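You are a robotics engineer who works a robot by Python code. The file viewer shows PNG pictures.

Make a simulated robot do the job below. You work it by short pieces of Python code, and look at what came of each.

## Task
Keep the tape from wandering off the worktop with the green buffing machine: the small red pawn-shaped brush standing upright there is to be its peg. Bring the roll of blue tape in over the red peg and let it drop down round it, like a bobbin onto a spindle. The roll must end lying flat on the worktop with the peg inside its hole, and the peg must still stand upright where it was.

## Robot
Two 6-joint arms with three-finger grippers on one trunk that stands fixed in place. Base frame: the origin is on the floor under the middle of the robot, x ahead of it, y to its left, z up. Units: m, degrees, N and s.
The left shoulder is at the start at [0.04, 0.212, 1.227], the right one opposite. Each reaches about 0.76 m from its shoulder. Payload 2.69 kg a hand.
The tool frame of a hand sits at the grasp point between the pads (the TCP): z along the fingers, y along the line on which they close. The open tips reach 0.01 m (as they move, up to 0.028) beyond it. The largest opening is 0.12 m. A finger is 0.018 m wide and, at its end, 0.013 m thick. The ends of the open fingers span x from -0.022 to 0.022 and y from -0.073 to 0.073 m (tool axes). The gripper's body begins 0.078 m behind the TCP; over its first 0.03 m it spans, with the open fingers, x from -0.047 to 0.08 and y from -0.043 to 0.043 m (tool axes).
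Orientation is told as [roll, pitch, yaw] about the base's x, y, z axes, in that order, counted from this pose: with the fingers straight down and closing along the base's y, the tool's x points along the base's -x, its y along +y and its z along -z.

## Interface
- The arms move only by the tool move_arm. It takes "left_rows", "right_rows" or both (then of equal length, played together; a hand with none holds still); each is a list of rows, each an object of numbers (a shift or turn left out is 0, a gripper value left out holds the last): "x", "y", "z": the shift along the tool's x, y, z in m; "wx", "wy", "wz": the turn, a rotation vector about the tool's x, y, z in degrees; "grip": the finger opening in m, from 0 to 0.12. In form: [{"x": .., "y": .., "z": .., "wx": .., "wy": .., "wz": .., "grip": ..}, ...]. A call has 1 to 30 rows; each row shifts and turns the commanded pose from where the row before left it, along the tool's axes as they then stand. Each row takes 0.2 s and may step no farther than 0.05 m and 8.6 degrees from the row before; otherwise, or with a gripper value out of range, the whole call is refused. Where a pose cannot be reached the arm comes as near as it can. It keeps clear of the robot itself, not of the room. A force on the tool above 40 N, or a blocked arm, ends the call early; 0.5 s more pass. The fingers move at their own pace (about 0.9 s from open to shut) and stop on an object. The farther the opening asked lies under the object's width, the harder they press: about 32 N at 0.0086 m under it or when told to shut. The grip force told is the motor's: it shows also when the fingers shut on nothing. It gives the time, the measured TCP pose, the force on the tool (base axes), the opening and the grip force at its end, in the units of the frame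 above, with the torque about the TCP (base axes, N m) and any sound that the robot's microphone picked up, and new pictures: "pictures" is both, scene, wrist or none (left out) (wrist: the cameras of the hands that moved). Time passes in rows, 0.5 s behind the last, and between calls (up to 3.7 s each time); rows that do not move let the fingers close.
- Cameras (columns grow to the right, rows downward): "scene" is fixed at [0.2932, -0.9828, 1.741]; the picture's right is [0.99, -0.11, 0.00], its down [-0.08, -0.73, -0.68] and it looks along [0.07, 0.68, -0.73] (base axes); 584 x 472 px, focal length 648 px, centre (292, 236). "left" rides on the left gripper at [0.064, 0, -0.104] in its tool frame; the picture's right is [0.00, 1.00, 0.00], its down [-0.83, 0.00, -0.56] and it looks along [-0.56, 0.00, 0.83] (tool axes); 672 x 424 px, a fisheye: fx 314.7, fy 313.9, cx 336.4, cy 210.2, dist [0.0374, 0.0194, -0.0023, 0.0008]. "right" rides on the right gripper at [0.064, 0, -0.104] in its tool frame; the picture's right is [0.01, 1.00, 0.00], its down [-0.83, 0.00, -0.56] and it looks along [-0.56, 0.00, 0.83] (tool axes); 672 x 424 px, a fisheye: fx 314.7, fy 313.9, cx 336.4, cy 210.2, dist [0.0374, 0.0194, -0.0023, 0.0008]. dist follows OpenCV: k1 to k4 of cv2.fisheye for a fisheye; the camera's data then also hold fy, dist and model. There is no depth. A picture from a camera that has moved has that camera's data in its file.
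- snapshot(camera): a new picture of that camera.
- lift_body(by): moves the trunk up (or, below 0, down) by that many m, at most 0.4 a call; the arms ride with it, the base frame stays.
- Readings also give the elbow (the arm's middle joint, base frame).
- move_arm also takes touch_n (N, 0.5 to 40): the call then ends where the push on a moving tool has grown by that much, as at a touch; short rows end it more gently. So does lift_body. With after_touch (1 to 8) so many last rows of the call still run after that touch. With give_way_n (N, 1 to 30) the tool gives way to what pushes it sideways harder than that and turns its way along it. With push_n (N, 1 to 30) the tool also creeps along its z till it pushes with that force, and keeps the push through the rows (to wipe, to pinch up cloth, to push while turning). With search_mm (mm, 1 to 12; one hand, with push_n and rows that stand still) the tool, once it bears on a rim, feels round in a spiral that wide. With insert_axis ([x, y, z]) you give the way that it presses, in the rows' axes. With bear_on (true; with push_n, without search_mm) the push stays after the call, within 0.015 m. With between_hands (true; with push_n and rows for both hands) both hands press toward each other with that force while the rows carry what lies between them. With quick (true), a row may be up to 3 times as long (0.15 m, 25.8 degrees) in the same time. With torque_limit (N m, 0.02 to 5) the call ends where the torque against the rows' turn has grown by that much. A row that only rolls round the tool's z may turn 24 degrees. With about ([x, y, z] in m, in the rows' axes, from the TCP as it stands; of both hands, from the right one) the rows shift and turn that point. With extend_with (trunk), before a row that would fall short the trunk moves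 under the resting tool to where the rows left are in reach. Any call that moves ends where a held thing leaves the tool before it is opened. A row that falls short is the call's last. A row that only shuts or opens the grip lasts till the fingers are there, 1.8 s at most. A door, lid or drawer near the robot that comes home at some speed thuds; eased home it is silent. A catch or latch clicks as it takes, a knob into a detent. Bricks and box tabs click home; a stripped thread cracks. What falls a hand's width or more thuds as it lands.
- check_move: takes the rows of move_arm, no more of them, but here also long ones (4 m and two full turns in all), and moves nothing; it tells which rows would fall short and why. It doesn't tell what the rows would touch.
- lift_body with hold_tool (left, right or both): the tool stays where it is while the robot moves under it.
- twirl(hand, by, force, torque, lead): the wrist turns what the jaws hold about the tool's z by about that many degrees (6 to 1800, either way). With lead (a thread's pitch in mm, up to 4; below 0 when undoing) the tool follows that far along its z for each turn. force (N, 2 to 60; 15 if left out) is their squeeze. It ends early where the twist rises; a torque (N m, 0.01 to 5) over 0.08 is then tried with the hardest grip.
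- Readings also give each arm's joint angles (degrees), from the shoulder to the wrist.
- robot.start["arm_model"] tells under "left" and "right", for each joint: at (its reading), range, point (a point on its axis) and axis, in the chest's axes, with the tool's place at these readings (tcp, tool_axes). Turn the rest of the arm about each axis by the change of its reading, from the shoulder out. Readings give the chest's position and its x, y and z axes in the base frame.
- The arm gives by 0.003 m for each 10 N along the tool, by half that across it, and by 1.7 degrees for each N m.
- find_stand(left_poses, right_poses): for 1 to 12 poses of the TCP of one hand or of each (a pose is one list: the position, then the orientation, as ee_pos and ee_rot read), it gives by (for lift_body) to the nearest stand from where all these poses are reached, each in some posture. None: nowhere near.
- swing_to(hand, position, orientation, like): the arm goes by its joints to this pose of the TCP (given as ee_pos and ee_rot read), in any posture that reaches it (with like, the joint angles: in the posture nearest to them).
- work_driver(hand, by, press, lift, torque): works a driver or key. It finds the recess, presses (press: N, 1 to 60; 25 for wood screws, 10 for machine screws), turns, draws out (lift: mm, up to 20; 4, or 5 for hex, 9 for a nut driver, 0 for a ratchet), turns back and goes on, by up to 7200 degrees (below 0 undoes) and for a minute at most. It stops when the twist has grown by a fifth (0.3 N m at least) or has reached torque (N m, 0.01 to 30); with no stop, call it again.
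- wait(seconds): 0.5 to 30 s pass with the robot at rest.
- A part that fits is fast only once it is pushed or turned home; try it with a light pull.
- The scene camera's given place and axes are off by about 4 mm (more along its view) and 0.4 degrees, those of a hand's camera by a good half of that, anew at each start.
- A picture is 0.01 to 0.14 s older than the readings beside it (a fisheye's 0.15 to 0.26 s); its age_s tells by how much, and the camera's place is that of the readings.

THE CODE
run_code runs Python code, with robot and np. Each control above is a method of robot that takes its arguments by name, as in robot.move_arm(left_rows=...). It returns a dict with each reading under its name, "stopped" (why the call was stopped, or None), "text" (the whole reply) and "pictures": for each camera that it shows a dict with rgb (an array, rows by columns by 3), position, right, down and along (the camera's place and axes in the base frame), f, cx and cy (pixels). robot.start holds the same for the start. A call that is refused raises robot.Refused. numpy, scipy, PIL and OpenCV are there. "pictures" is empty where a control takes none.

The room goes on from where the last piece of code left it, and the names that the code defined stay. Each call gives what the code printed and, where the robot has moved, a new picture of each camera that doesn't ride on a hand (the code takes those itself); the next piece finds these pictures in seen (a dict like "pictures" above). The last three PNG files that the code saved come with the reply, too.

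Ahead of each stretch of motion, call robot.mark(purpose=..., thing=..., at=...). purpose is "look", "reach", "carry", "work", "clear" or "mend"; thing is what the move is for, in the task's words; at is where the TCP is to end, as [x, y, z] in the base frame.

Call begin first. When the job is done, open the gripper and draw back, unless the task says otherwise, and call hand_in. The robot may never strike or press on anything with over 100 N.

Request:
begin()

```text
The code runs in /workdir/runs/start0.
clock: 0.0
left_ee_pos: [0.5516, 0.2117, 1.0008]
left_ee_rot: [0.1, 0.0, 0.0]
left_force: [-0.4, -0.1, 0.6]
left_ft_torque: [0.01, 0.06, 0.04]
left_width: 0.1198
left_finger_force: 0.1
left_joint angles: [68.7, 0.0, 0.0, 46.1, 0.0, -114.8, 0.0]
left_elbow: [0.3194, 0.2124, 1.1465]
right_ee_pos: [0.2076, -0.7123, 1.1023]
right_ee_rot: [-0.1, 0.1, 0.0]
right_force: [0.0, -0.1, -0.3]
right_ft_torque: [0.01, 0.02, 0.0]
right_width: 0.1203
right_finger_force: 0.1
right_joint angles: [-42.9, 110.1, 0.0, 13.5, 136.4, -94.9, -66.5]
right_elbow: [0.1273, -0.49, 1.2795]
trunk travel left (down, up): [-0.354, 0.143]
chest position: [0.0004, -0.0001, 1.2268]
chest axes: [[1.0, 0.0002, -0.0002], [-0.0002, 1.0, 0.0002], [0.0002, -0.0002, 1.0]]
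at 0 s; pictures: scene
```

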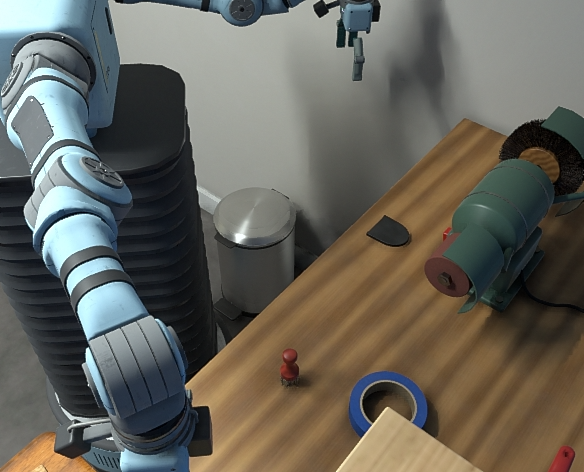

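```python
from PIL import Image
print(robot.start.keys())
for k,v in robot.start.items():
    if k not in('pictures','text'): print(k,v)
P={}
for c in ['scene','left','right']:
    r=robot.snapshot(camera=c)
    p=r['pictures'][c]; P[c]=p
    print(c,{k:v for k,v in p.items() if k!='rgb'})
    im=Image.fromarray(p['rgb']); im=im.resize((im.width*2,im.height*2),Image.LANCZOS); im.save(c+'0.png')
```

```text
dict_keys(['stopped', 'text', 'clock', 'left_ee_pos', 'left_ee_rot', 'left_force', 'left_ft_torque', 'left_width', 'left_finger_force', 'left_joint angles', 'left_elbow', 'right_ee_pos', 'right_ee_rot', 'right_force', 'right_ft_torque', 'right_width', 'right_finger_force', 'right_joint angles', 'right_elbow', 'trunk travel left (down, up)', 'chest position', 'chest axes', 'pictures', 'arm_model'])
stopped None
clock 0.0
left_ee_pos [0.5516, 0.2117, 1.0008]
left_ee_rot [0.1, 0.0, 0.0]
left_force [-0.4, -0.1, 0.6]
left_ft_torque [0.01, 0.06, 0.04]
left_width 0.1198
left_finger_force 0.1
left_joint angles [68.7, 0.0, 0.0, 46.1, 0.0, -114.8, 0.0]
left_elbow [0.3194, 0.2124, 1.1465]
right_ee_pos [0.2076, -0.7123, 1.1023]
right_ee_rot [-0.1, 0.1, 0.0]
right_force [0.0, -0.1, -0.3]
right_ft_torque [0.01, 0.02, 0.0]
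right_width 0.1203
right_finger_force 0.1
right_joint angles [-42.9, 110.1, 0.0, 13.5, 136.4, -94.9, -66.5]
right_elbow [0.1273, -0.49, 1.2795]
trunk travel left (down, up) [-0.354, 0.143]
chest position [0.0004, -0.0001, 1.2268]
chest axes [[1.0, 0.0002, -0.0002], [-0.0002, 1.0, 0.0002], [0.0002, -0.0002, 1.0]]
arm_model {'left': {'at': [68.71, 0.0, 0.0, 46.12, -0.01, -114.83, 0.0], 'range': [[-66.0, 170.0], [-23.0, 147.0], [0.0, 0.0], [2.0, 144.0], [-164.0, 164.0], [-115.0, 115.0], [-172.0, 172.0]], 'point': [[0.0398, 0.1477, 0.0001], [0.0398, 0.2123, 0.0001], [0.1217, 0.2123, -0.0319], [0.323, 0.2123, -0.0805], [0.404, 0.2123, -0.0735], [0.5514, 0.2123, -0.0053], [0.5514, 0.2123, -0.0603]], 'axis': [[0.0, -1.0, 0.0002], [0.3628, 0.0002, 0.9319], [0.0, 0.0, 0.0], [0.0, -1.0, 0.0002], [-0.9074, -0.0001, -0.4202], [0.0, -1.0, 0.0001], [-0.0003, 0.0001, 1.0]], 'slides': [False, False, False, False, False, False, False], 'tcp': [0.5515, 0.2123, -0.2257], 'tool_axes': [[-1.0, -0.0001, -0.0003], [-0.0001, 1.0, -0.0001], [0.0003, -0.0001, -1.0]]}, 'right': {'at': [-42.92, 110.15, 0.0, 13.47, 136.36, -94.86, -66.45], 'range': [[-66.0, 170.0], [-23.0, 147.0], [0.0, 0.0], [2.0, 144.0], [-164.0, 164.0], [-115.0, 115.0], [-172.0, 172.0]], 'point': [[0.0398, -0.1471, 0.0001], [0.0398, -0.2118, 0.0002], [0.0604, -0.2943, 0.0224], [0.1288, -0.487, 0.0553], [0.141, -0.5628, 0.0819], [0.2058, -0.7111, 0.0961], [0.2058, -0.7112, 0.0411]], 'axis': [[0.0, -1.0, 0.0002], [-0.7325, 0.0002, 0.6808], [0.0, 0.0, 0.0], [0.6391, 0.3446, 0.6876], [0.3986, -0.913, 0.087], [-0.9165, -0.4001, 0.0], [0.001, -0.0022, -1.0]], 'slides': [False, False, False, False, False, False, False], 'tcp': [0.206, -0.7116, -0.1243], 'tool_axes': [[-1.0, -0.0006, -0.001], [-0.0006, 1.0, -0.0022], [0.001, -0.0022, -1.0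]]}}
scene {'position': array([ 0.2932, -0.9828,  1.741 ]), 'right': array([ 0.994 , -0.1094,  0.    ]), 'down': array([-0.0802, -0.7288, -0.68  ]), 'along': array([ 0.0744,  0.6759, -0.7332]), 'f': 648.4, 'cx': 292.0, 'cy': 236.0, 'age_s': 0.021}
left {'position': array([0.4879, 0.2122, 1.1038]), 'right': array([4.3e-03, 1.0e+00, 8.0e-04]), 'down': array([ 0.8321, -0.004 ,  0.5547]), 'along': array([ 0.5546, -0.0017, -0.8321]), 'f': 314.7, 'cx': 336.4, 'cy': 210.2, 'fy': 313.9, 'dist': array([ 0.0374,  0.0194, -0.0023,  0.0008]), 'model': 'fisheye', 'age_s': 0.173}
right {'position': array([ 0.1432, -0.7121,  1.2052]), 'right': array([-0.0046,  1.    , -0.0028]), 'down': array([0.831 , 0.0054, 0.5562]), 'along': array([ 5.562e-01,  3.000e-04, -8.310e-01]), 'f': 314.7, 'cx': 336.4, 'cy': 210.2, 'fy': 313.9, 'dist': array([ 0.0374,  0.0194, -0.0023,  0.0008]), 'model': 'fisheye', 'age_s': 0.183}
at 0 s; pictures: scene0.png, left0.png, right0.png
```

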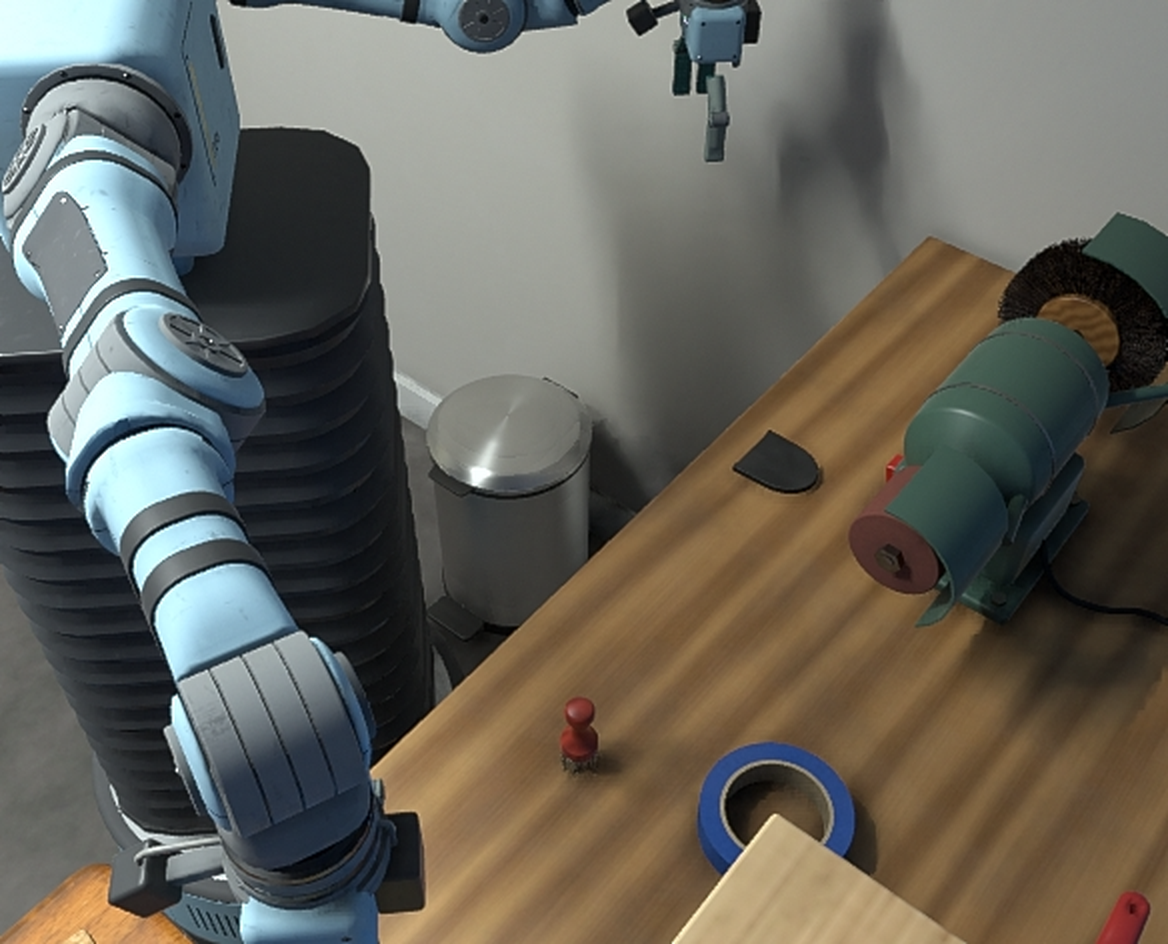

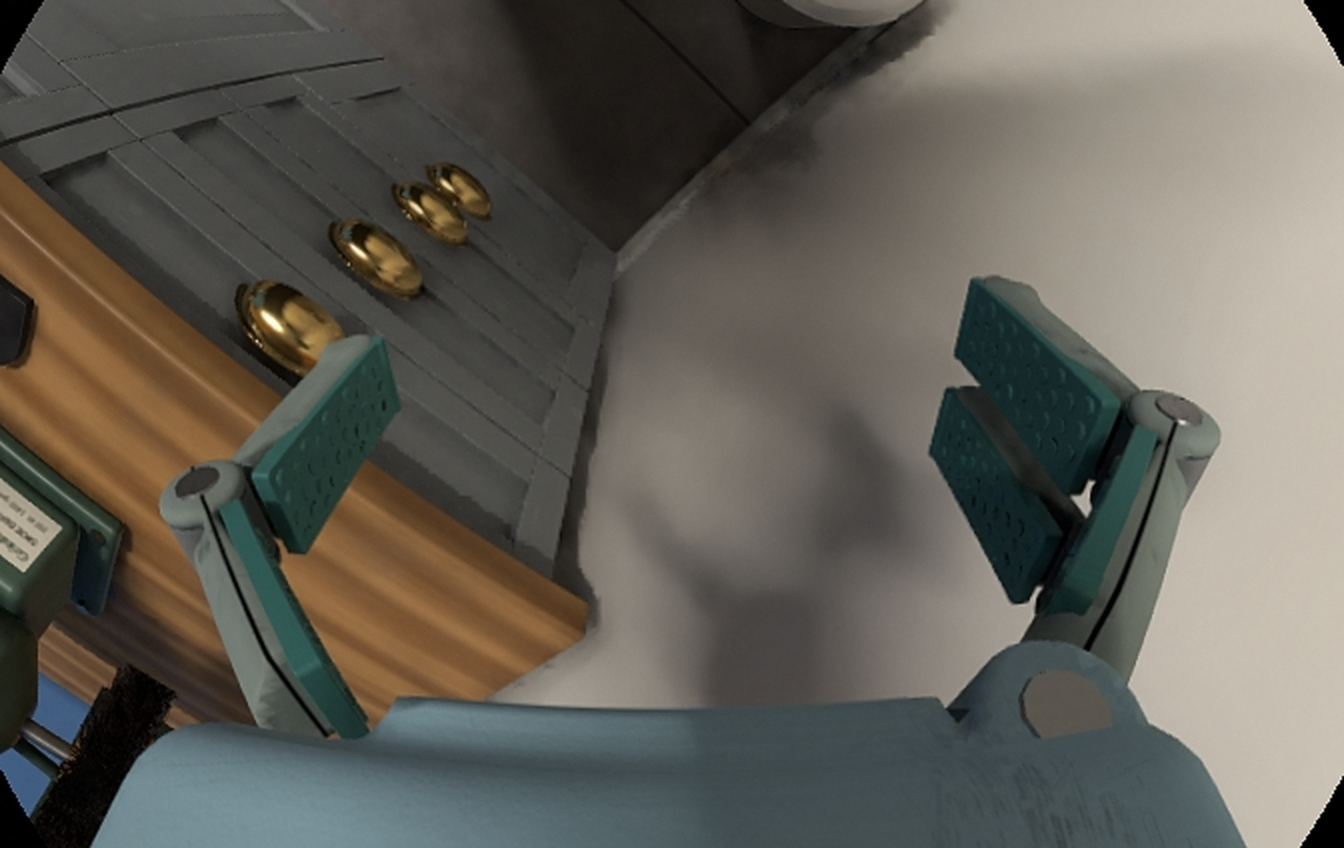

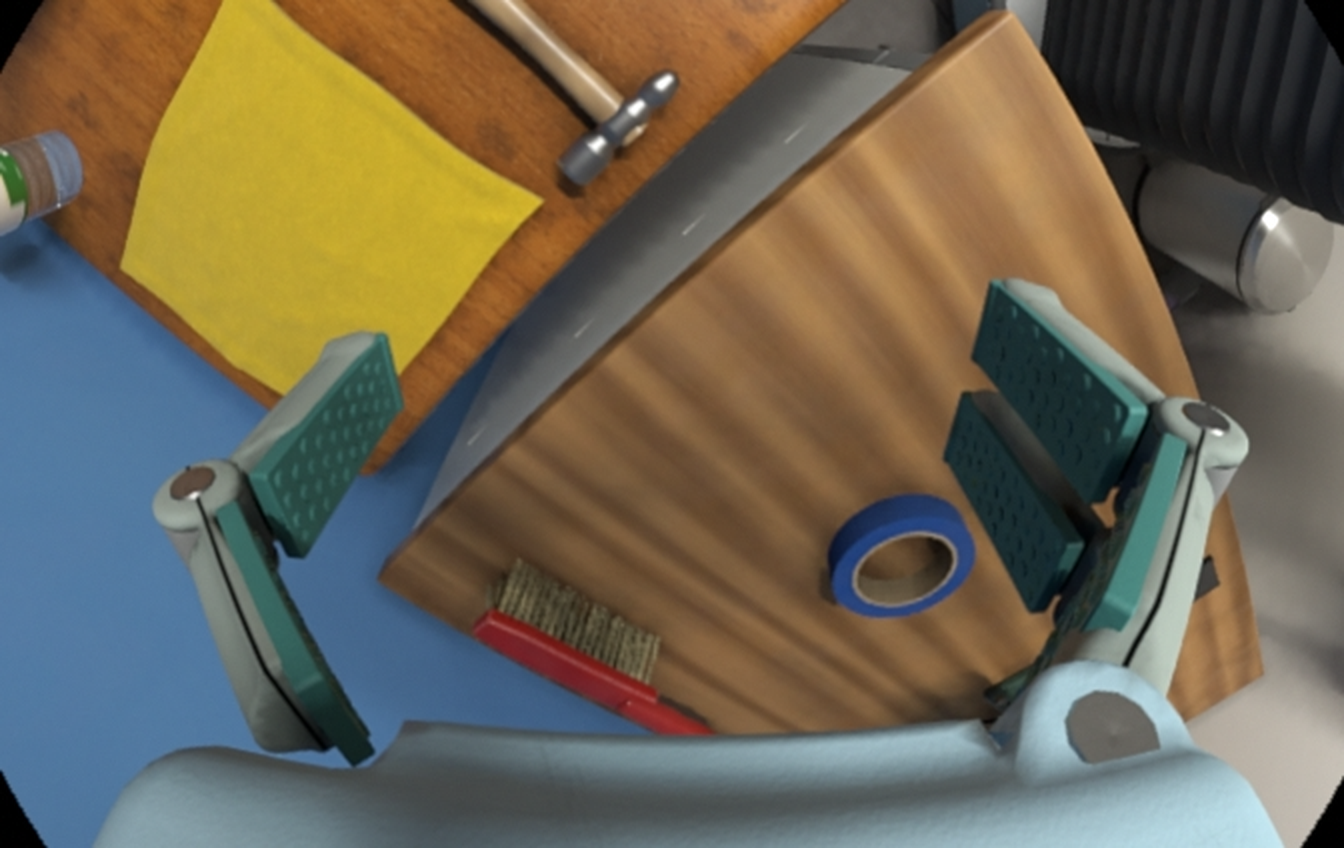

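```python
import cv2
from scipy.spatial.transform import Rotation as Rot
from scipy.optimize import least_squares
def ray(p,u,v):
    if p.get('model')=='fisheye':
        xd=(u-p['cx'])/p['f']; yd=(v-p['cy'])/p['fy']; td=np.hypot(xd,yd); k=p['dist']; t=td
        for _ in range(30):
            t=td/(1+k[0]*t**2+k[1]*t**4+k[2]*t**6+k[3]*t**8)
        s=np.sin(t)/max(td,1e-9); d=np.array([xd*s,yd*s,np.cos(t)])
    else:
        d=np.array([(u-p['cx'])/p['f'],(v-p['cy'])/p['f'],1.])
    w=d[0]*np.array(p['right'])+d[1]*np.array(p['down'])+d[2]*np.array(p['along'])
    return np.array(p['position']),w/np.linalg.norm(w)
def proj(p,X):
    X=np.atleast_2d(X)-np.array(p['position'])
    x=X@np.array(p['right']);y=X@np.array(p['down']);z=X@np.array(p['along'])
    if p.get('model')=='fisheye':
        r=np.hypot(x,y);t=np.arctan2(r,z);k=p['dist'];td=t*(1+k[0]*t**2+k[1]*t**4+k[2]*t**6+k[3]*t**8)
        return np.stack([p['cx']+p['f']*td*x/r,p['cy']+p['fy']*td*y/r],1)
    return np.stack([p['cx']+p['f']*x/z,p['cy']+p['f']*y/z],1)
def tri(rs):
    A=np.zeros((3,3));b=np.zeros(3)
    for o,d in rs:
        M=np.eye(3)-np.outer(d,d);A+=M;b+=M@o
    X=np.linalg.solve(A,b)
    return X,[float(np.linalg.norm(np.cross(X-o,d))) for o,d in rs]
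def onz(p,u,v,z):
    o,d=ray(p,u,v);return o+d*(z-o[2])/d[2]
def crop(p,box,s,name):
    im=Image.fromarray(p['rgb']).crop(box); im=im.resize((im.width*s,im.height*s),Image.BICUBIC); im.save(name)
S,L,R=P['scene'],P['left'],P['right']
print('tape top centre',tri([ray(S,388,403.5),ray(R,452,284.5)]))
print('far corner',tri([ray(S,465.5,118),ray(L,293,302)]))
print('far corner',tri([ray(S,465.5,118),ray(L,293,302),ray(R,631.5,337)]))
crop(S,(260,330,450,472),6,'a.png'); crop(R,(400,230,510,320),8,'b.png')
```

```text
tape top centre (array([ 0.47951638, -0.54249673,  0.89862959]), [0.002986366131717438, 0.0029863661317173894])
far corner (array([0.80929664, 0.15630546, 0.84511663]), [0.005384852278151345, 0.005384852278151254])
far corner (array([0.8042958 , 0.15408016, 0.85991232]), [0.007899607222738393, 0.013650060617527666, 0.015300963092106469])
at 0 s; pictures: a.png, b.png
```

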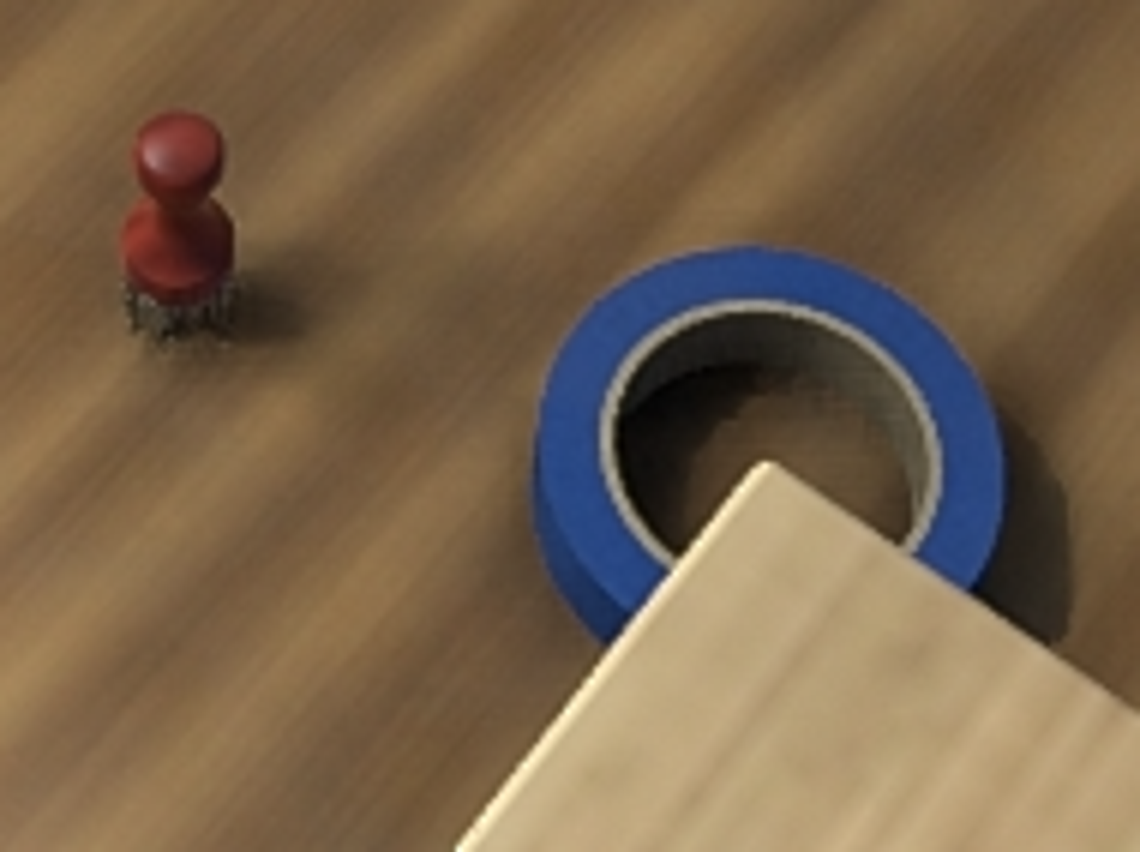

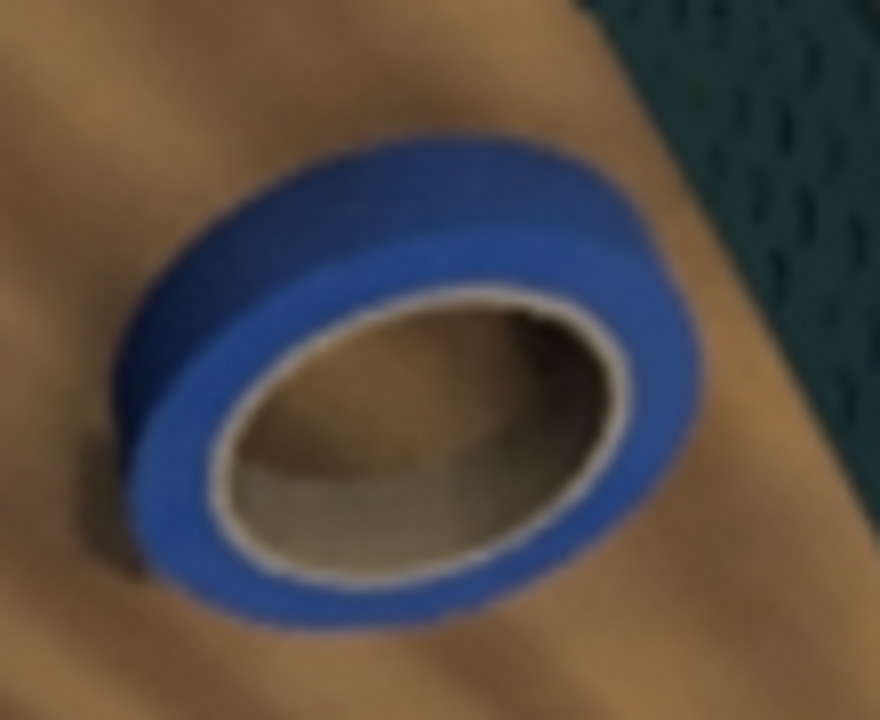

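```python
def cp(pts,off,s): return np.array(pts)/s+np.array(off)
S_out=cp([(750,245),(660,262),(580,320),(540,400),(545,500),(590,575),(850,265),(930,322),(985,400),(1004,480),(990,560)],(260,330),6)
S_core=cp([(760,304),(690,317),(635,360),(607,430),(625,505),(665,555),(830,320),(895,372),(933,450),(925,520)],(260,330),6)
S_bot=cp([(700,368),(760,364),(650,393)],(260,330),6)
R_out=cp([(500,226),(400,240),(300,280),(200,360),(145,440),(130,510),(170,585),(260,625),(350,631),(450,617),(560,570),(660,475),(703,380),(680,290),(600,236)],(400,230),8)
R_core=cp([(480,294),(380,312),(290,365),(230,440),(220,500),(270,562),(360,582),(470,560),(570,497),(620,410),(605,340),(550,303)],(400,230),8)
R_bot=cp([(450,132),(350,150),(250,195),(160,280),(115,370),(550,150),(620,195)],(400,230),8)
def res(x,pr=False):
    c=x[:2];z=x[2];ro,rc,h=x[3:6];d=x[6:8]
    o=[]
    for p,pts,zz,r,dd in[(S,S_out,z,ro,d),(S,S_core,z,rc,d),(R,R_out,z,ro,0),(R,R_core,z,rc,0),(R,R_bot,z-h,ro,0)]:
        o+= [np.linalg.norm(onz(p,u,v,zz)[:2]-c-dd)-r for u,v in pts]
    o+=list(d*0.1)
    return np.array(o)
f=least_squares(res,[.48,-.54,.9,.055,.04,.03,0,0]);print(f.x,np.std(f.fun))
zt=f.x[2]-f.x[5]
for z in [zt-0.01,zt,zt+0.01]:
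    print('peg base',onz(S,260+180/6,330+312/6,z))
b=onz(S,260+180/6,330+312/6,zt)
for h in [0,.01,.02,.03,.04,.05,.06,.07,.08]:
    print(h,(proj(S,b+[0,0,h])-[260,330])*6)
print(np.linalg.norm(b-S['position'])/648*112/6)
for z in[1.0,1.1,1.2,1.3,1.4,1.5]:
    print('shelf',z,onz(S,388,407,z),onz(S,336,472,z),onz(S,479,472,z), proj(R,onz(S,388,407,z)),proj(R,onz(S,336,472,z)))
for n,(u,v) in dict(c1=(189,289),c2=(503,6),c3=(631,337),e=(340,367)).items(): print(n,onz(R,u,v,zt))
```

```text
[ 0.47530622 -0.54123819  0.90621941  0.05469708  0.03851178  0.02403997
  0.00234939 -0.01070505] 0.0005052403419735596
peg base [ 0.34542379 -0.4807751   0.87217944]
peg base [ 0.34482271 -0.48655333  0.88217944]
peg base [ 0.34422162 -0.49233157  0.89217944]
0 [[180.04937638 312.06884594]]
0.01 [[179.95825622 291.23773741]]
0.02 [[179.86573585 270.08652544]]
0.03 [[179.77178275 248.60777455]]
0.04 [[179.67636338 226.79381718]]
0.05 [[179.57944315 204.63674454]]
0.06 [[179.48098635 182.12839709]]
0.07 [[179.38095616 159.2603545 ]]
0.08 [[179.27931457 136.02392514]]
0.02861145616983048
shelf 1.0 [ 0.45594404 -0.60317922  1.        ] [ 0.378325   -0.67813987  1.        ] [ 0.5439633  -0.69637008  1.        ] [[428.11490188 334.09798971]] [[370.50061811 293.00529326]]
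shelf 1.1 [ 0.43398128 -0.6544101   1.1       ] [ 0.36683715 -0.71925459  1.1       ] [ 0.5101221  -0.73502459  1.1       ] [[398.55093397 410.95061665]] [[325.71672266 382.14508139]]
shelf 1.2 [ 0.41201852 -0.70564097  1.2       ] [ 0.35534929 -0.76036932  1.2       ] [ 0.4762809 -0.7736791  1.2      ] [[343.94500945 527.11236211]] [[248.24144284 519.46362634]]
shelf 1.3 [ 0.39005576 -0.75687185  1.3       ] [ 0.34386144 -0.80148405  1.3       ] [ 0.4424397  -0.81233361  1.3       ] [[251.82235931 680.90474406]] [[137.64191603 689.55421235]]
shelf 1.4 [ 0.36809301 -0.80810272  1.4       ] [ 0.33237358 -0.84259878  1.4       ] [ 0.4085985  -0.85098812  1.4       ] [[125.22566889 846.35931934]] [[ 13.53678355 856.76890614]]
shelf 1.5 [ 0.34613025 -0.85933359  1.5       ] [ 0.32088573 -0.88371351  1.5       ] [ 0.3747573  -0.88964263  1.5       ] [[-18.24065862 997.98037622]] [[-106.73913544 1002.85452663]]
c1 [ 0.51808877 -0.95486681  0.88217944]
c2 [ 0.11136201 -0.54611075  0.88217944]
c3 [0.79183663 0.13341493 0.88217944]
e [ 0.75386121 -0.70263879  0.88217944]
at 0 s; pictures: none, as the robot has not moved
```

```python
R0=np.diag([-1.,1,-1])
def Rm(e): return Rot.from_euler('xyz',e,degrees=True).as_matrix()@R0
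def eul(M): return Rot.from_matrix(M@R0.T).as_euler('xyz',degrees=True)
M=robot.start['arm_model']['right']
def fk(q,ch=1.2268):
    T=np.eye(4);pts=[]
    for i in range(7):
        a=np.array(M['axis'][i]);p=np.array(M['point'][i])
        pts.append(T[:3,:3]@p+T[:3,3]+[0,0,ch])
        if np.linalg.norm(a)<.5: continue
        Q=Rot.from_rotvec(a/np.linalg.norm(a)*np.radians(q[i]-M['at'][i])).as_matrix()
        D=np.eye(4);D[:3,:3]=Q;D[:3,3]=p-Q@p;T=T@D
    return T[:3,:3]@np.array(M['tcp'])+T[:3,3]+[0,0,ch],T[:3,:3]@np.array(M['tool_axes']).T,pts
idx=[0,1,3,4,5,6]
def ik(pos,e,q0,ch=1.2268):
    def r(x):
        q=np.zeros(7);q[idx]=x;p,Q,_=fk(q,ch)
        return np.r_[(p-pos)*1000,Rot.from_matrix(Q@Rm(e).T).as_rotvec()*200]
    f=least_squares(r,np.array(q0)[idx]);q=np.zeros(7);q[idx]=f.x
    return q,np.linalg.norm(f.fun)
np.set_printoptions(precision=4,suppress=True,linewidth=150)
q0=[50,40,0,45,10,-90,0]
for ch in [1.2268,1.30]:
  for yaw in[0,-35,-55]:
    for t in[10,15,20]:
        e=[0,-t,yaw];s=f'{ch} yaw {yaw} tilt {t}: '
        for pos in[(.476,-.543,.897),(.345,-.483,1.0),(.345,-.483,.897)]:
            q,er=ik(np.array(pos),e,q0,ch);s+=f'{np.round(q[idx]).astype(int)} {er:.0f} | '
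        print(s)
```

```text
1.2268 yaw 0 tilt 10: [ 58  40  28  25 -84 -35] 0 | [ -1  89 102  87 -79  12] 0 | [ -1  68  97  67 -82   6] 0 | 
1.2268 yaw 0 tilt 15: [ 48  43  42  35 -85 -30] 0 | [ -3  90 102  86 -75  13] 13 | [-13  77 100  73 -65  11] 0 | 
1.2268 yaw 0 tilt 20: [ 40  45  51  42 -82 -27] 0 | [ -3  90 103  85 -73  14] 25 | [-28  90 102  77 -45  17] 5 | 
1.2268 yaw -35 tilt 10: [ 53  38  37  21 -87   5] 0 | [ 12  75 105  71 -99  48] 0 | [  3  63 100  57 -90  43] 0 | 
1.2268 yaw -35 tilt 15: [ 44  40  51  25 -87  10] 0 | [ -3  90 110  77 -79  57] 2 | [ -4  67 105  56 -82  49] 0 | 
1.2268 yaw -35 tilt 20: [ 38  41  61  28 -84  15] 0 | [ -4  90 114  71 -78  61] 10 | [-11  72 109  53 -74  56] 0 | 
1.2268 yaw -55 tilt 10: [ 55  37  36  16 -87  26] 0 | [  18   68  105   63 -110   66] 0 | [  7  59 100  51 -97  62] 0 | 
1.2268 yaw -55 tilt 15: [ 47  37  49  17 -88  31] 0 | [  14   71  110   62 -105   71] 0 | [  3  60 104  47 -94  66] 0 | 
1.2268 yaw -55 tilt 20: [ 41  38  58  17 -88  35] 0 | [   9   74  115   59 -100   75] 0 | [  0  60 109  42 -92  70] 0 | 
1.3 yaw 0 tilt 10: [ 58  37  12  26 -66 -39] 11 | [ -1  74  99  72 -82   9] 0 | [  1  55  88  56 -79  -2] 0 | 
1.3 yaw 0 tilt 15: [ 56  38  12  31 -63 -42] 2 | [-19  90 102  82 -57  14] 3 | [ -6  59  91  59 -69   1] 0 | 
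1.3 yaw 0 tilt 20: [ 43  40  31  40 -67 -37] 0 | [-21  90 102  80 -53  16] 15 | [-13  63  94  61 -59   4] 0 | 
1.3 yaw -35 tilt 10: [ 58  35  12  18 -65   0] 5 | [  4  67 102  62 -92  46] 0 | [  2  52  91  46 -85  36] 0 | 
1.3 yaw -35 tilt 15: [ 46  36  33  23 -70   6] 0 | [ -4  74 107  62 -82  52] 0 | [ -3  53  96  44 -79  41] 0 | 
1.3 yaw -35 tilt 20: [ 37  37  46  25 -70  11] 0 | [-15  84 112  60 -68  63] 0 | [ -8  55 100  40 -74  45] 0 | 
1.3 yaw -55 tilt 10: [ 59  34  12  13 -65  22] 7 | [   9   62  102   55 -100   64] 0 | [  5  49  91  41 -90  55] 0 | 
1.3 yaw -55 tilt 15: [ 49  33  29  14 -70  27] 0 | [  5  64 107  52 -97  68] 0 | [  1  49  95  36 -87  59] 0 | 
1.3 yaw -55 tilt 20: [ 41  34  43  14 -72  33] 0 | [  1  65 111  47 -94  72] 0 | [ -2  48  99  31 -85  62] 0 |
at 0 s; pictures: none, as the robot has not moved
```

```python
qs=np.array(M['at'])
def cam_at(pos,Q):
    p=dict(R);p['position']=pos+Q@np.array([.064,0,-.104]);p['right']=Q@np.array([0,1,0.]);p['down']=Q@np.array([-.831,0,-.556]);p['along']=Q@np.array([-.556,0,.831]);return p
c1=np.array([.518,-.955]);wd=np.array([.7,.714]);wn=np.array([-.714,.7])
tape=np.array([.476,-.543,.903]);peg=np.array([.345,-.483,.879])
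def show(qa,qb,n=10):
    for s in np.linspace(0,1,n+1):
        q=qa+(qb-qa)*s;p,Q,pts=fk(q);c=cam_at(p,Q)
        print(f'{s:.1f}',p,np.round(eul(Q)),'wall tcp %.2f %.2f wrist %.2f %.2f'%((p[:2]-c1)@wn,(p[:2]-c1)@wd,(pts[5][:2]-c1)@wn,(pts[5][:2]-c1)@wd),np.round(proj(c,np.array([tape,peg,peg+[0,0,.078]]))).astype(int).tolist())
qb,_=ik(np.array([.468,-.533,.97]),[0,-10,-50],q0);show(qs,qb)
for pos,e in[((.34,-.56,1.06),[0,-5,-30]),((.36,-.55,1.05),[0,-5,-40]),((.35,-.58,1.05),[0,0,-25])]:
    qa,er=ik(np.array(pos),e,q0);print(pos,e,qa,er);show(qs,qa,5)
```

```text
0.0 [ 0.206  -0.7116  1.1025] [-0. -0.  0.] wall tcp 0.39 -0.04 wrist 0.39 -0.04 [[451, 284], [507, 200], [535, 236]]
0.1 [ 0.1573 -0.7111  1.0679] [  4.   3. -11.] wall tcp 0.43 -0.08 wrist 0.41 -0.08 [[483, 309], [525, 219], [559, 256]]
0.2 [ 0.1263 -0.7008  1.0252] [  7.   7. -19.] wall tcp 0.46 -0.09 wrist 0.42 -0.10 [[516, 333], [546, 237], [588, 274]]
0.3 [ 0.1151 -0.684   0.9798] [  9.  12. -25.] wall tcp 0.48 -0.09 wrist 0.43 -0.11 [[548, 356], [571, 253], [624, 290]]
0.4 [ 0.1238 -0.6637  0.9367] [  9.  15. -29.] wall tcp 0.49 -0.07 wrist 0.42 -0.09 [[579, 379], [599, 264], [664, 304]]
0.5 [ 0.1517 -0.642   0.9007] [  8.  17. -32.] wall tcp 0.48 -0.03 wrist 0.41 -0.05 [[603, 399], [624, 266], [707, 313]]
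0.6 [ 0.1969 -0.6203  0.8762] [  6.  17. -35.] wall tcp 0.46 0.01 wrist 0.40 0.00 [[614, 413], [640, 251], [750, 309]]
0.7 [ 0.2563 -0.5991  0.8676] [  3.  14. -37.] wall tcp 0.44 0.07 wrist 0.38 0.07 [[603, 408], [629, 201], [781, 275]]
0.8 [ 0.3255 -0.5779  0.8787] [  0.   8. -40.] wall tcp 0.40 0.13 wrist 0.37 0.14 [[555, 366], [552, 92], [752, 147]]
0.9 [ 0.3986 -0.5562  0.9125] [ -1.  -0. -44.] wall tcp 0.36 0.20 wrist 0.36 0.21 [[459, 266], [376, -39], [421, -114]]
1.0 [ 0.468 -0.533  0.97 ] [ -0. -10. -50.] wall tcp 0.33 0.27 wrist 0.37 0.27 [[336, 138], [212, -95], [125, -124]]
(0.34, -0.56, 1.06) [0, -5, -30] [  37.0832   69.1221    0.       79.8746   60.8218 -118.2033   17.7869] 2.2989532417019856e-11
0.0 [ 0.206  -0.7116  1.1025] [-0. -0.  0.] wall tcp 0.39 -0.04 wrist 0.39 -0.04 [[451, 284], [507, 200], [535, 236]]
0.2 [ 0.1719 -0.6765  1.0572] [ 10.   6. -11.] wall tcp 0.44 -0.04 wrist 0.40 -0.06 [[451, 315], [486, 218], [523, 252]]
0.4 [ 0.1739 -0.6386  1.0201] [ 15.  12. -15.] wall tcp 0.47 -0.02 wrist 0.40 -0.04 [[454, 348], [477, 240], [524, 274]]
0.6 [ 0.2083 -0.6068  1.0011] [ 12.  14. -18.] wall tcp 0.46 0.03 wrist 0.40 0.01 [[453, 359], [473, 235], [526, 271]]
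0.8 [ 0.2685 -0.5821  1.0107] [  6.   9. -22.] wall tcp 0.44 0.09 wrist 0.40 0.08 [[440, 313], [458, 170], [507, 206]]
1.0 [ 0.34 -0.56  1.06] [ -0.  -5. -30.] wall tcp 0.40 0.16 wrist 0.42 0.15 [[418, 193], [417, 42], [445, 61]]
(0.36, -0.55, 1.05) [0, -5, -40] [  41.8436   62.1479    0.       78.3325   51.4915 -121.2063   25.8092] 5.077370000949039e-13
0.0 [ 0.206  -0.7116  1.1025] [-0. -0.  0.] wall tcp 0.39 -0.04 wrist 0.39 -0.04 [[451, 284], [507, 200], [535, 236]]
0.2 [ 0.1619 -0.6763  1.0499] [ 11.   7. -13.] wall tcp 0.45 -0.05 wrist 0.40 -0.07 [[462, 322], [493, 224], [532, 258]]
0.4 [ 0.1625 -0.6363  1.0046] [ 15.  15. -19.] wall tcp 0.48 -0.02 wrist 0.40 -0.05 [[478, 361], [494, 250], [546, 284]]
0.6 [ 0.2039 -0.6025  0.98  ] [ 11.  18. -23.] wall tcp 0.47 0.03 wrist 0.39 0.02 [[484, 375], [497, 243], [558, 280]]
0.8 [ 0.2766 -0.5756  0.9907] [  4.  11. -29.] wall tcp 0.44 0.10 wrist 0.39 0.10 [[467, 319], [470, 162], [527, 195]]
1.0 [ 0.36 -0.55  1.05] [  0.  -5. -40.] wall tcp 0.40 0.18 wrist 0.42 0.18 [[421, 177], [389, 17], [409, 28]]
(0.35, -0.58, 1.05) [0, 0, -25] [  51.3031   59.7141    0.       62.9446   40.3391 -123.5031   -3.0973] 3.420487489784602e-13
0.0 [ 0.206  -0.7116  1.1025] [-0. -0.  0.] wall tcp 0.39 -0.04 wrist 0.39 -0.04 [[451, 284], [507, 200], [535, 236]]
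0.2 [ 0.151  -0.6857  1.0551] [ 10.   6. -10.] wall tcp 0.45 -0.06 wrist 0.41 -0.08 [[456, 324], [492, 231], [528, 267]]
0.4 [ 0.1462 -0.652   1.0068] [ 16.  12. -14.] wall tcp 0.48 -0.04 wrist 0.41 -0.07 [[462, 363], [488, 261], [535, 297]]
0.6 [ 0.1878 -0.6229  0.978 ] [ 15.  15. -14.] wall tcp 0.47 0.01 wrist 0.39 -0.02 [[462, 381], [489, 261], [546, 301]]
0.8 [ 0.2637 -0.6006  0.9877] [  8.  11. -17.] wall tcp 0.43 0.08 wrist 0.38 0.07 [[449, 337], [478, 190], [537, 229]]
1.0 [ 0.35 -0.58  1.05] [  0.   0. -25.] wall tcp 0.38 0.15 wrist 0.38 0.15 [[426, 206], [437, 49], [473, 61]]
at 0 s; pictures: none, as the robot has not moved
```

```python
out=[]
for x in[.26,.28,.30,.32,.34]:
  for y in[-.66,-.63,-.60,-.57]:
    for z in[1.05,1.08]:
      for e in([0,-5,-20],[0,-8,-30],[0,-10,-20]):
        pos=np.array([x,y,z]);qa,er=ik(pos,e,[20,70,0,60,70,-100,0])
        if er>.5 or qa[1]>80 or qa[5]<-112: continue
        ps=np.array([fk(qs+(qa-qs)*s)[0] for s in np.linspace(0,1,11)])
        d=(ps[-1]-ps[0]);d/=np.linalg.norm(d);dev=np.linalg.norm(np.cross(ps-ps[0],d),axis=1).max()
        c=cam_at(pos,Rm(e))
        out.append((dev,pos,e,np.round(qa),ps[:,2].min(),np.round(proj(c,np.array([tape,peg,peg+[0,0,.078]]))).astype(int).tolist()))
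out.sort(key=lambda a:a[0])
for o in out[:25]:print('%.3f'%o[0],*o[1:4],'%.3f'%o[4],o[5])
def rows_from(p0,Q0,poses):
    rows=[]
    for p,Q,*g in poses:
        d=Q0.T@(p-p0);w=Rot.from_matrix(Q0.T@Q).as_rotvec(degrees=True)
        r=dict(zip(['x','y','z','wx','wy','wz'],map(float,np.r_[d,w])))
        if g and g[0] is not None:r['grip']=float(g[0])
        rows.append(r);p0,Q0=p,Q
    return rows
def line(p0,Q0,p1,Q1,n,ease=True):
    w=Rot.from_matrix(Q0.T@Q1).as_rotvec();o=[]
    for i in range(1,n+1):
        s=i/n
        if ease:s=.5*s+.5*(3*s*s-2*s**3)
        o.append((p0+(p1-p0)*s,Q0@Rot.from_rotvec(w*s).as_matrix()))
    return o
st=robot.start
p0=np.array(st['right_ee_pos']);Q0=Rm(st['right_ee_rot'])
print(robot.check_move(right_rows=rows_from(p0,Q0,line(p0,Q0,np.array([.468,-.533,.97]),Rm([0,-10,-50]),14)))['text'])
```

```text
0.075 [ 0.28 -0.66  1.05] [0, -5, -20] [  32.   79.    0.   56.   64. -106.  -15.] 1.026 [[494, 224], [533, 95], [581, 129]]
0.076 [ 0.3  -0.66  1.08] [0, -10, -20] [  42.   77.    0.   57.   58. -109.  -16.] 1.035 [[485, 178], [521, 51], [566, 81]]
0.079 [ 0.3  -0.63  1.05] [0, -5, -20] [  29.   79.    0.   65.   68. -107.   -6.] 1.021 [[468, 219], [504, 82], [550, 114]]
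0.082 [ 0.3  -0.66  1.05] [0, -8, -30] [  35.   77.    0.   58.   60. -105.   -4.] 1.018 [[518, 179], [538, 33], [594, 59]]
0.084 [ 0.32 -0.63  1.08] [0, -10, -20] [  39.   76.    0.   66.   62. -110.   -7.] 1.028 [[459, 172], [492, 37], [534, 64]]
0.084 [ 0.32 -0.6   1.08] [0, -8, -30] [  33.   78.    0.   75.   67. -111.   13.] 1.029 [[454, 170], [461, 30], [497, 50]]
0.090 [ 0.32 -0.63  1.05] [0, -8, -30] [  34.   75.    0.   66.   62. -107.    4.] 1.011 [[489, 176], [503, 23], [555, 46]]
0.091 [ 0.34 -0.57  1.08] [0, -10, -20] [  33.   76.    0.   82.   69. -111.   10.] 1.021 [[403, 172], [429, 31], [457, 55]]
0.091 [ 0.32 -0.6   1.05] [0, -5, -20] [  32.   75.    0.   72.   66. -110.    0.] 1.010 [[439, 212], [471, 69], [513, 98]]
0.091 [ 0.34 -0.6   1.05] [0, -10, -20] [  30.   75.    0.   73.   67. -105.    2.] 1.007 [[437, 182], [472, 31], [515, 59]]
0.094 [ 0.32 -0.66  1.05] [0, -10, -20] [  44.   72.    0.   53.   52. -106.  -18.] 1.006 [[494, 182], [536, 40], [590, 72]]
0.096 [ 0.32 -0.66  1.08] [0, -10, -20] [  55.   70.    0.   51.   43. -112.  -21.] 1.016 [[484, 165], [520, 32], [567, 57]]
0.097 [ 0.34 -0.57  1.05] [0, -8, -30] [  29.   74.    0.   81.   67. -109.   20.] 1.003 [[429, 185], [432, 29], [466, 51]]
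0.098 [ 0.3  -0.66  1.05] [0, -5, -20] [  48.   71.    0.   50.   47. -111.  -21.] 1.007 [[494, 211], [532, 75], [583, 106]]
0.101 [ 0.34 -0.63  1.05] [0, -10, -20] [  41.   70.    0.   62.   55. -108.   -9.] 1.000 [[466, 174], [504, 24], [555, 51]]
0.103 [ 0.32 -0.66  1.05] [0, -8, -30] [  49.   69.    0.   52.   45. -109.  -10.] 1.000 [[516, 165], [532, 12], [591, 32]]
0.103 [ 0.34 -0.6   1.05] [0, -8, -30] [  36.   71.    0.   72.   59. -111.   10.] 0.999 [[457, 173], [465, 14], [509, 33]]
0.110 [ 0.34 -0.63  1.05] [0, -8, -30] [  46.   68.    0.   60.   48. -111.   -2.] 0.993 [[485, 161], [496, 1], [549, 17]]
0.112 [ 0.34 -0.66  1.08] [0, -10, -20] [  65.   64.    0.   44.   31. -111.  -26.] 0.998 [[483, 151], [518, 12], [567, 32]]
0.112 [ 0.34 -0.66  1.05] [0, -10, -20] [  55.   66.    0.   47.   39. -107.  -23.] 0.989 [[493, 167], [535, 18], [592, 44]]
0.116 [ 0.32 -0.66  1.05] [0, -5, -20] [  59.   65.    0.   43.   34. -111.  -26.] 0.990 [[493, 197], [530, 55], [584, 81]]
0.120 [ 0.34 -0.66  1.08] [0, -8, -30] [  69.   62.    0.   42.   25. -112.  -18.] 0.991 [[500, 134], [510, -13], [560, -4]]
0.121 [ 0.34 -0.66  1.05] [0, -8, -30] [  59.   64.    0.   44.   33. -108.  -15.] 0.982 [[513, 150], [527, -11], [587, 3]]
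0.134 [ 0.34 -0.66  1.08] [0, -5, -20] [  80.   59.    0.   29.   12. -110.  -34.] 0.977 [[482, 166], [512, 28], [560, 44]]
0.135 [ 0.34 -0.66  1.05] [0, -5, -20] [  70.   60.    0.   33.   21. -108.  -31.] 0.971 [[493, 182], [528, 33], [584, 54]]
every row is in reach
at 0 s; pictures: scene
```

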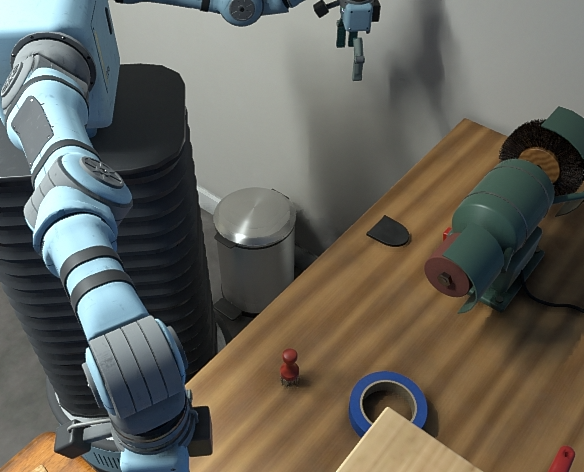

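```python
pts=line(p0,Q0,np.array([.468,-.533,.97]),Rm([0,-10,-50]),14)
qh=qs.copy();ql=np.array([80,70,0,13,10,-110,-60.])
for p,Q in pts:
    a,ea=ik(p,eul(Q),[-30,110,0,50,110,-70,0]);b,eb=ik(p,eul(Q),[50,65,0,50,40,-110,0])
    c=cam_at(p,Q)
    print(p,np.round(eul(Q)),np.round(a[idx]),'%.1f'%ea,np.round(b[idx]),'%.1f'%eb,np.round(proj(c,np.array([tape,peg,peg+[0,0,.078]]))).astype(int).tolist())
print(robot.check_move(right_rows=rows_from(p0,Q0,pts)))
```

```text
[ 0.2188 -0.7046  1.0966] [-0. -0. -2.] [-30. 109.  27. 125. -91. -56.] 0.0 [  83.   71.   27.    7. -114.  -66.] 0.0 [[457, 277], [513, 188], [542, 224]]
[ 0.2334 -0.6945  1.0892] [-0. -1. -5.] [-22. 107.  36. 118. -89. -46.] 0.0 [  69.   73.   36.   23. -117.  -56.] 0.0 [[464, 268], [518, 172], [550, 208]]
[ 0.2509 -0.6825  1.0803] [-1. -2. -8.] [-19. 106.  43. 115. -87. -36.] 0.0 [  59.   74.   43.   35. -117.  -44.] 0.0 [[470, 256], [522, 152], [558, 187]]
[ 0.2706 -0.6689  1.0703] [ -1.  -2. -12.] [-19. 107.  49. 115. -83. -27.] 0.0 [  51.   73.   49.   43. -116.  -33.] 0.0 [[476, 243], [524, 128], [564, 162]]
[ 0.2921 -0.6541  1.0594] [ -1.  -3. -16.] [-23. 108.  54. 118. -79. -19.] 0.0 [  47.   72.   53.   47. -114.  -23.] 0.0 [[479, 228], [523, 100], [568, 132]]
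[ 0.3146 -0.6386  1.0479] [ -1.  -4. -20.] [-28. 111.  57. 121. -73. -11.] 0.0 [  45.   69.   57.   48. -113.  -14.] 0.0 [[480, 211], [516, 68], [565, 96]]
[ 0.3378 -0.6227  1.0362] [ -1.  -5. -25.] [-33. 114.  60. 126. -67.  -4.] 0.0 [  45.   66.   60.   46. -113.   -7.] 0.0 [[477, 195], [501, 34], [555, 55]]
[ 0.361  -0.6067  1.0244] [ -1.  -6. -29.] [-39. 118.  61. 131. -62.   3.] 0.0 [  46.   62.   61.   43. -112.    0.] 0.0 [[468, 178], [478, -1], [533, 9]]
[ 0.3835 -0.5912  1.0129] [ -1.  -7. -34.] [-45. 123.  62. 136. -57.   9.] 0.0 [  47.   57.   62.   39. -111.    6.] 0.0 [[455, 163], [444, -34], [493, -39]]
[ 0.405  -0.5764  1.002 ] [ -1.  -8. -38.] [-51. 127.  61. 141. -53.  13.] 0.0 [  48.   53.   61.   34. -110.   11.] 0.0 [[435, 151], [401, -63], [435, -84]]
[ 0.4247 -0.5628  0.992 ] [ -1.  -8. -42.] [-55. 131.  60. 146. -51.  18.] 0.0 [  50.   49.   60.   30. -109.   16.] 0.0 [[411, 143], [350, -84], [357, -119]]
[ 0.4422 -0.5508  0.9831] [ -0.  -9. -45.] [-59. 135.  58. 150. -49.  21.] 0.0 [  51.   45.   58.   26. -107.   19.] 0.0 [[384, 138], [298, -95], [270, -137]]
[ 0.4568 -0.5407  0.9757] [ -0. -10. -48.] [-63. 138.  56. 154. -48.  24.] 0.0 [  53.   42.   56.   22. -105.   22.] 0.0 [[358, 137], [250, -98], [188, -136]]
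[ 0.468 -0.533  0.97 ] [  0. -10. -50.] [-65. 140.  54. 156. -48.  27.] 0.0 [  54.   40.   54.   20. -104.   24.] 0.0 [[336, 138], [212, -95], [125, -124]]
{'stopped': None, 'text': 'every row is in reach', 'every row is in reach': '', 'pictures': {}}
at 0 s; pictures: scene
```

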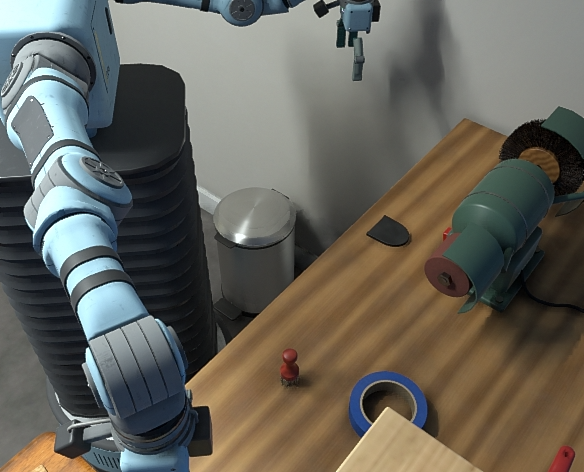

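```python
Qg=Rm([0,-10,-45])
pre=np.array([.468,-.535,.96]);g=np.array([.476,-.543,.897])
for bulge in[0,.02,.03,.04,.05,.06]:
    pts=line(p0,Q0,pre,Qg,14,ease=False)
    pts=[(p+np.r_[wn,0]*bulge*4*((i+1)/14)*(1-(i+1)/14),Q) for i,(p,Q) in enumerate(pts)]
    allp=pts+line(pre,Qg,g,Qg,4)
    print(bulge,[int(ik(p,eul(Q),[-30,110,0,50,110,-70,0])[0][1]) for p,Q in pts],robot.check_move(right_rows=rows_from(p0,Q0,allp))['text'])
for ch in[1.2268-.08,1.2268-.11]:
  for e in([0,-10,-45],[0,-10,-25],[0,-12,-10]):
    s=f'{ch:.3f} {e} '
    for pos in[g,(.345,-.483,1.0),(.345,-.483,.897)]:
        q,er=ik(np.array(pos),e,[-40,125,0,60,130,-60,20],ch);s+=f'{np.round(q[idx]).astype(int)} {er:.0f} | '
    print(s)
```

```text
0 [107, 106, 106, 107, 108, 111, 114, 117, 120, 124, 128, 132, 136, 139] right hand would fall short: row 15, 16, 17, 18 (row 15: joint 1 at its end (1 is at the shoulder); short by 0.008 m and 0.0 degrees; another posture of the arm reaches the last pose; with extend_with the robot looks for a place from which the rows are in reach)
0.02 [105, 101, 98, 97, 99, 102, 107, 111, 116, 121, 126, 131, 135, 139] right hand would fall short: row 15, 16, 17, 18 (row 15: joint 1 at its end (1 is at the shoulder); short by 0.008 m and 0.0 degrees; another posture of the arm reaches the last pose; with extend_with the robot looks for a place from which the rows are in reach)
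0.03 [103, 97, 89, 89, 89, 85, 102, 108, 114, 119, 125, 130, 135, 139] right hand would fall short: row 3, 4, 5, 6, 7 (row 3: the arm can't take that pose from this posture; short by 0.011 m and 2.0 degrees; another posture of the arm reaches the last pose; with extend_with the robot looks for a place from which the rows are in reach)
0.04 [102, 89, 89, 89, 89, 89, 89, 104, 111, 118, 124, 129, 134, 139] right hand would fall short: row 2, 3, 4, 5, 6, 7, 8, 9, 10 (row 2: the arm can't take that pose from this posture; short by 0.005 m and 1.0 degrees; another posture of the arm reaches the last pose; with extend_with the robot looks for a place from which the rows are in reach)
0.05 [100, 89, 89, 89, 89, 89, 89, 97, 108, 116, 122, 129, 134, 139] right hand would fall short: row 2, 3, 4, 5, 6, 7, 8, 9, 10, 11, 12 (row 2: the arm can't take that pose from this posture; short by 0.013 m and 2.0 degrees; another posture of the arm reaches the last pose; with extend_with the robot looks for a place from which the rows are in reach)
0.06 [81, 89, 89, 89, 89, 89, 89, 89, 104, 113, 121, 128, 134, 139] right hand would fall short: row 2, 3, 4, 5, 6, 7, 8, 9, 10, 11, 12 (row 2: the arm can't take that pose from this posture; short by 0.021 m and 3.0 degrees; another posture of the arm reaches the last pose; with extend_with the robot looks for a place from which the rows are in reach)
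1.147 [0, -10, -45] [-68 140  47 161 -52  17] 0 | [ -8 113 103 103 -72  60] 0 | [-25 110 105  92 -56  66] 0 | 
1.147 [0, -10, -25] [-68 139  46 165 -52  -7] 0 | [ -3 108 103 101 -75  38] 0 | [-19 103 104  90 -60  43] 0 | 
1.147 [0, -12, -10] [-66 137  48 167 -50 -25] 0 | [  7  98 103  95 -84  23] 0 | [ -7  90 104  83 -72  25] 3 | 
1.117 [0, -10, -45] [-64 140  47 158 -55  18] 0 | [ -5 117 101 107 -74  57] 0 | [-18 109 105  94 -63  64] 0 | 
1.117 [0, -10, -25] [-63 139  47 162 -55  -5] 0 | [ -2 113 101 106 -76  36] 0 | [-11 101 105  91 -69  42] 0 | 
1.117 [0, -12, -10] [-62 137  49 164 -53 -23] 0 | [  5 106 101 103 -80  21] 0 | [ -1  90 104  85 -79  24] 4 |
at 0 s; pictures: scene
```

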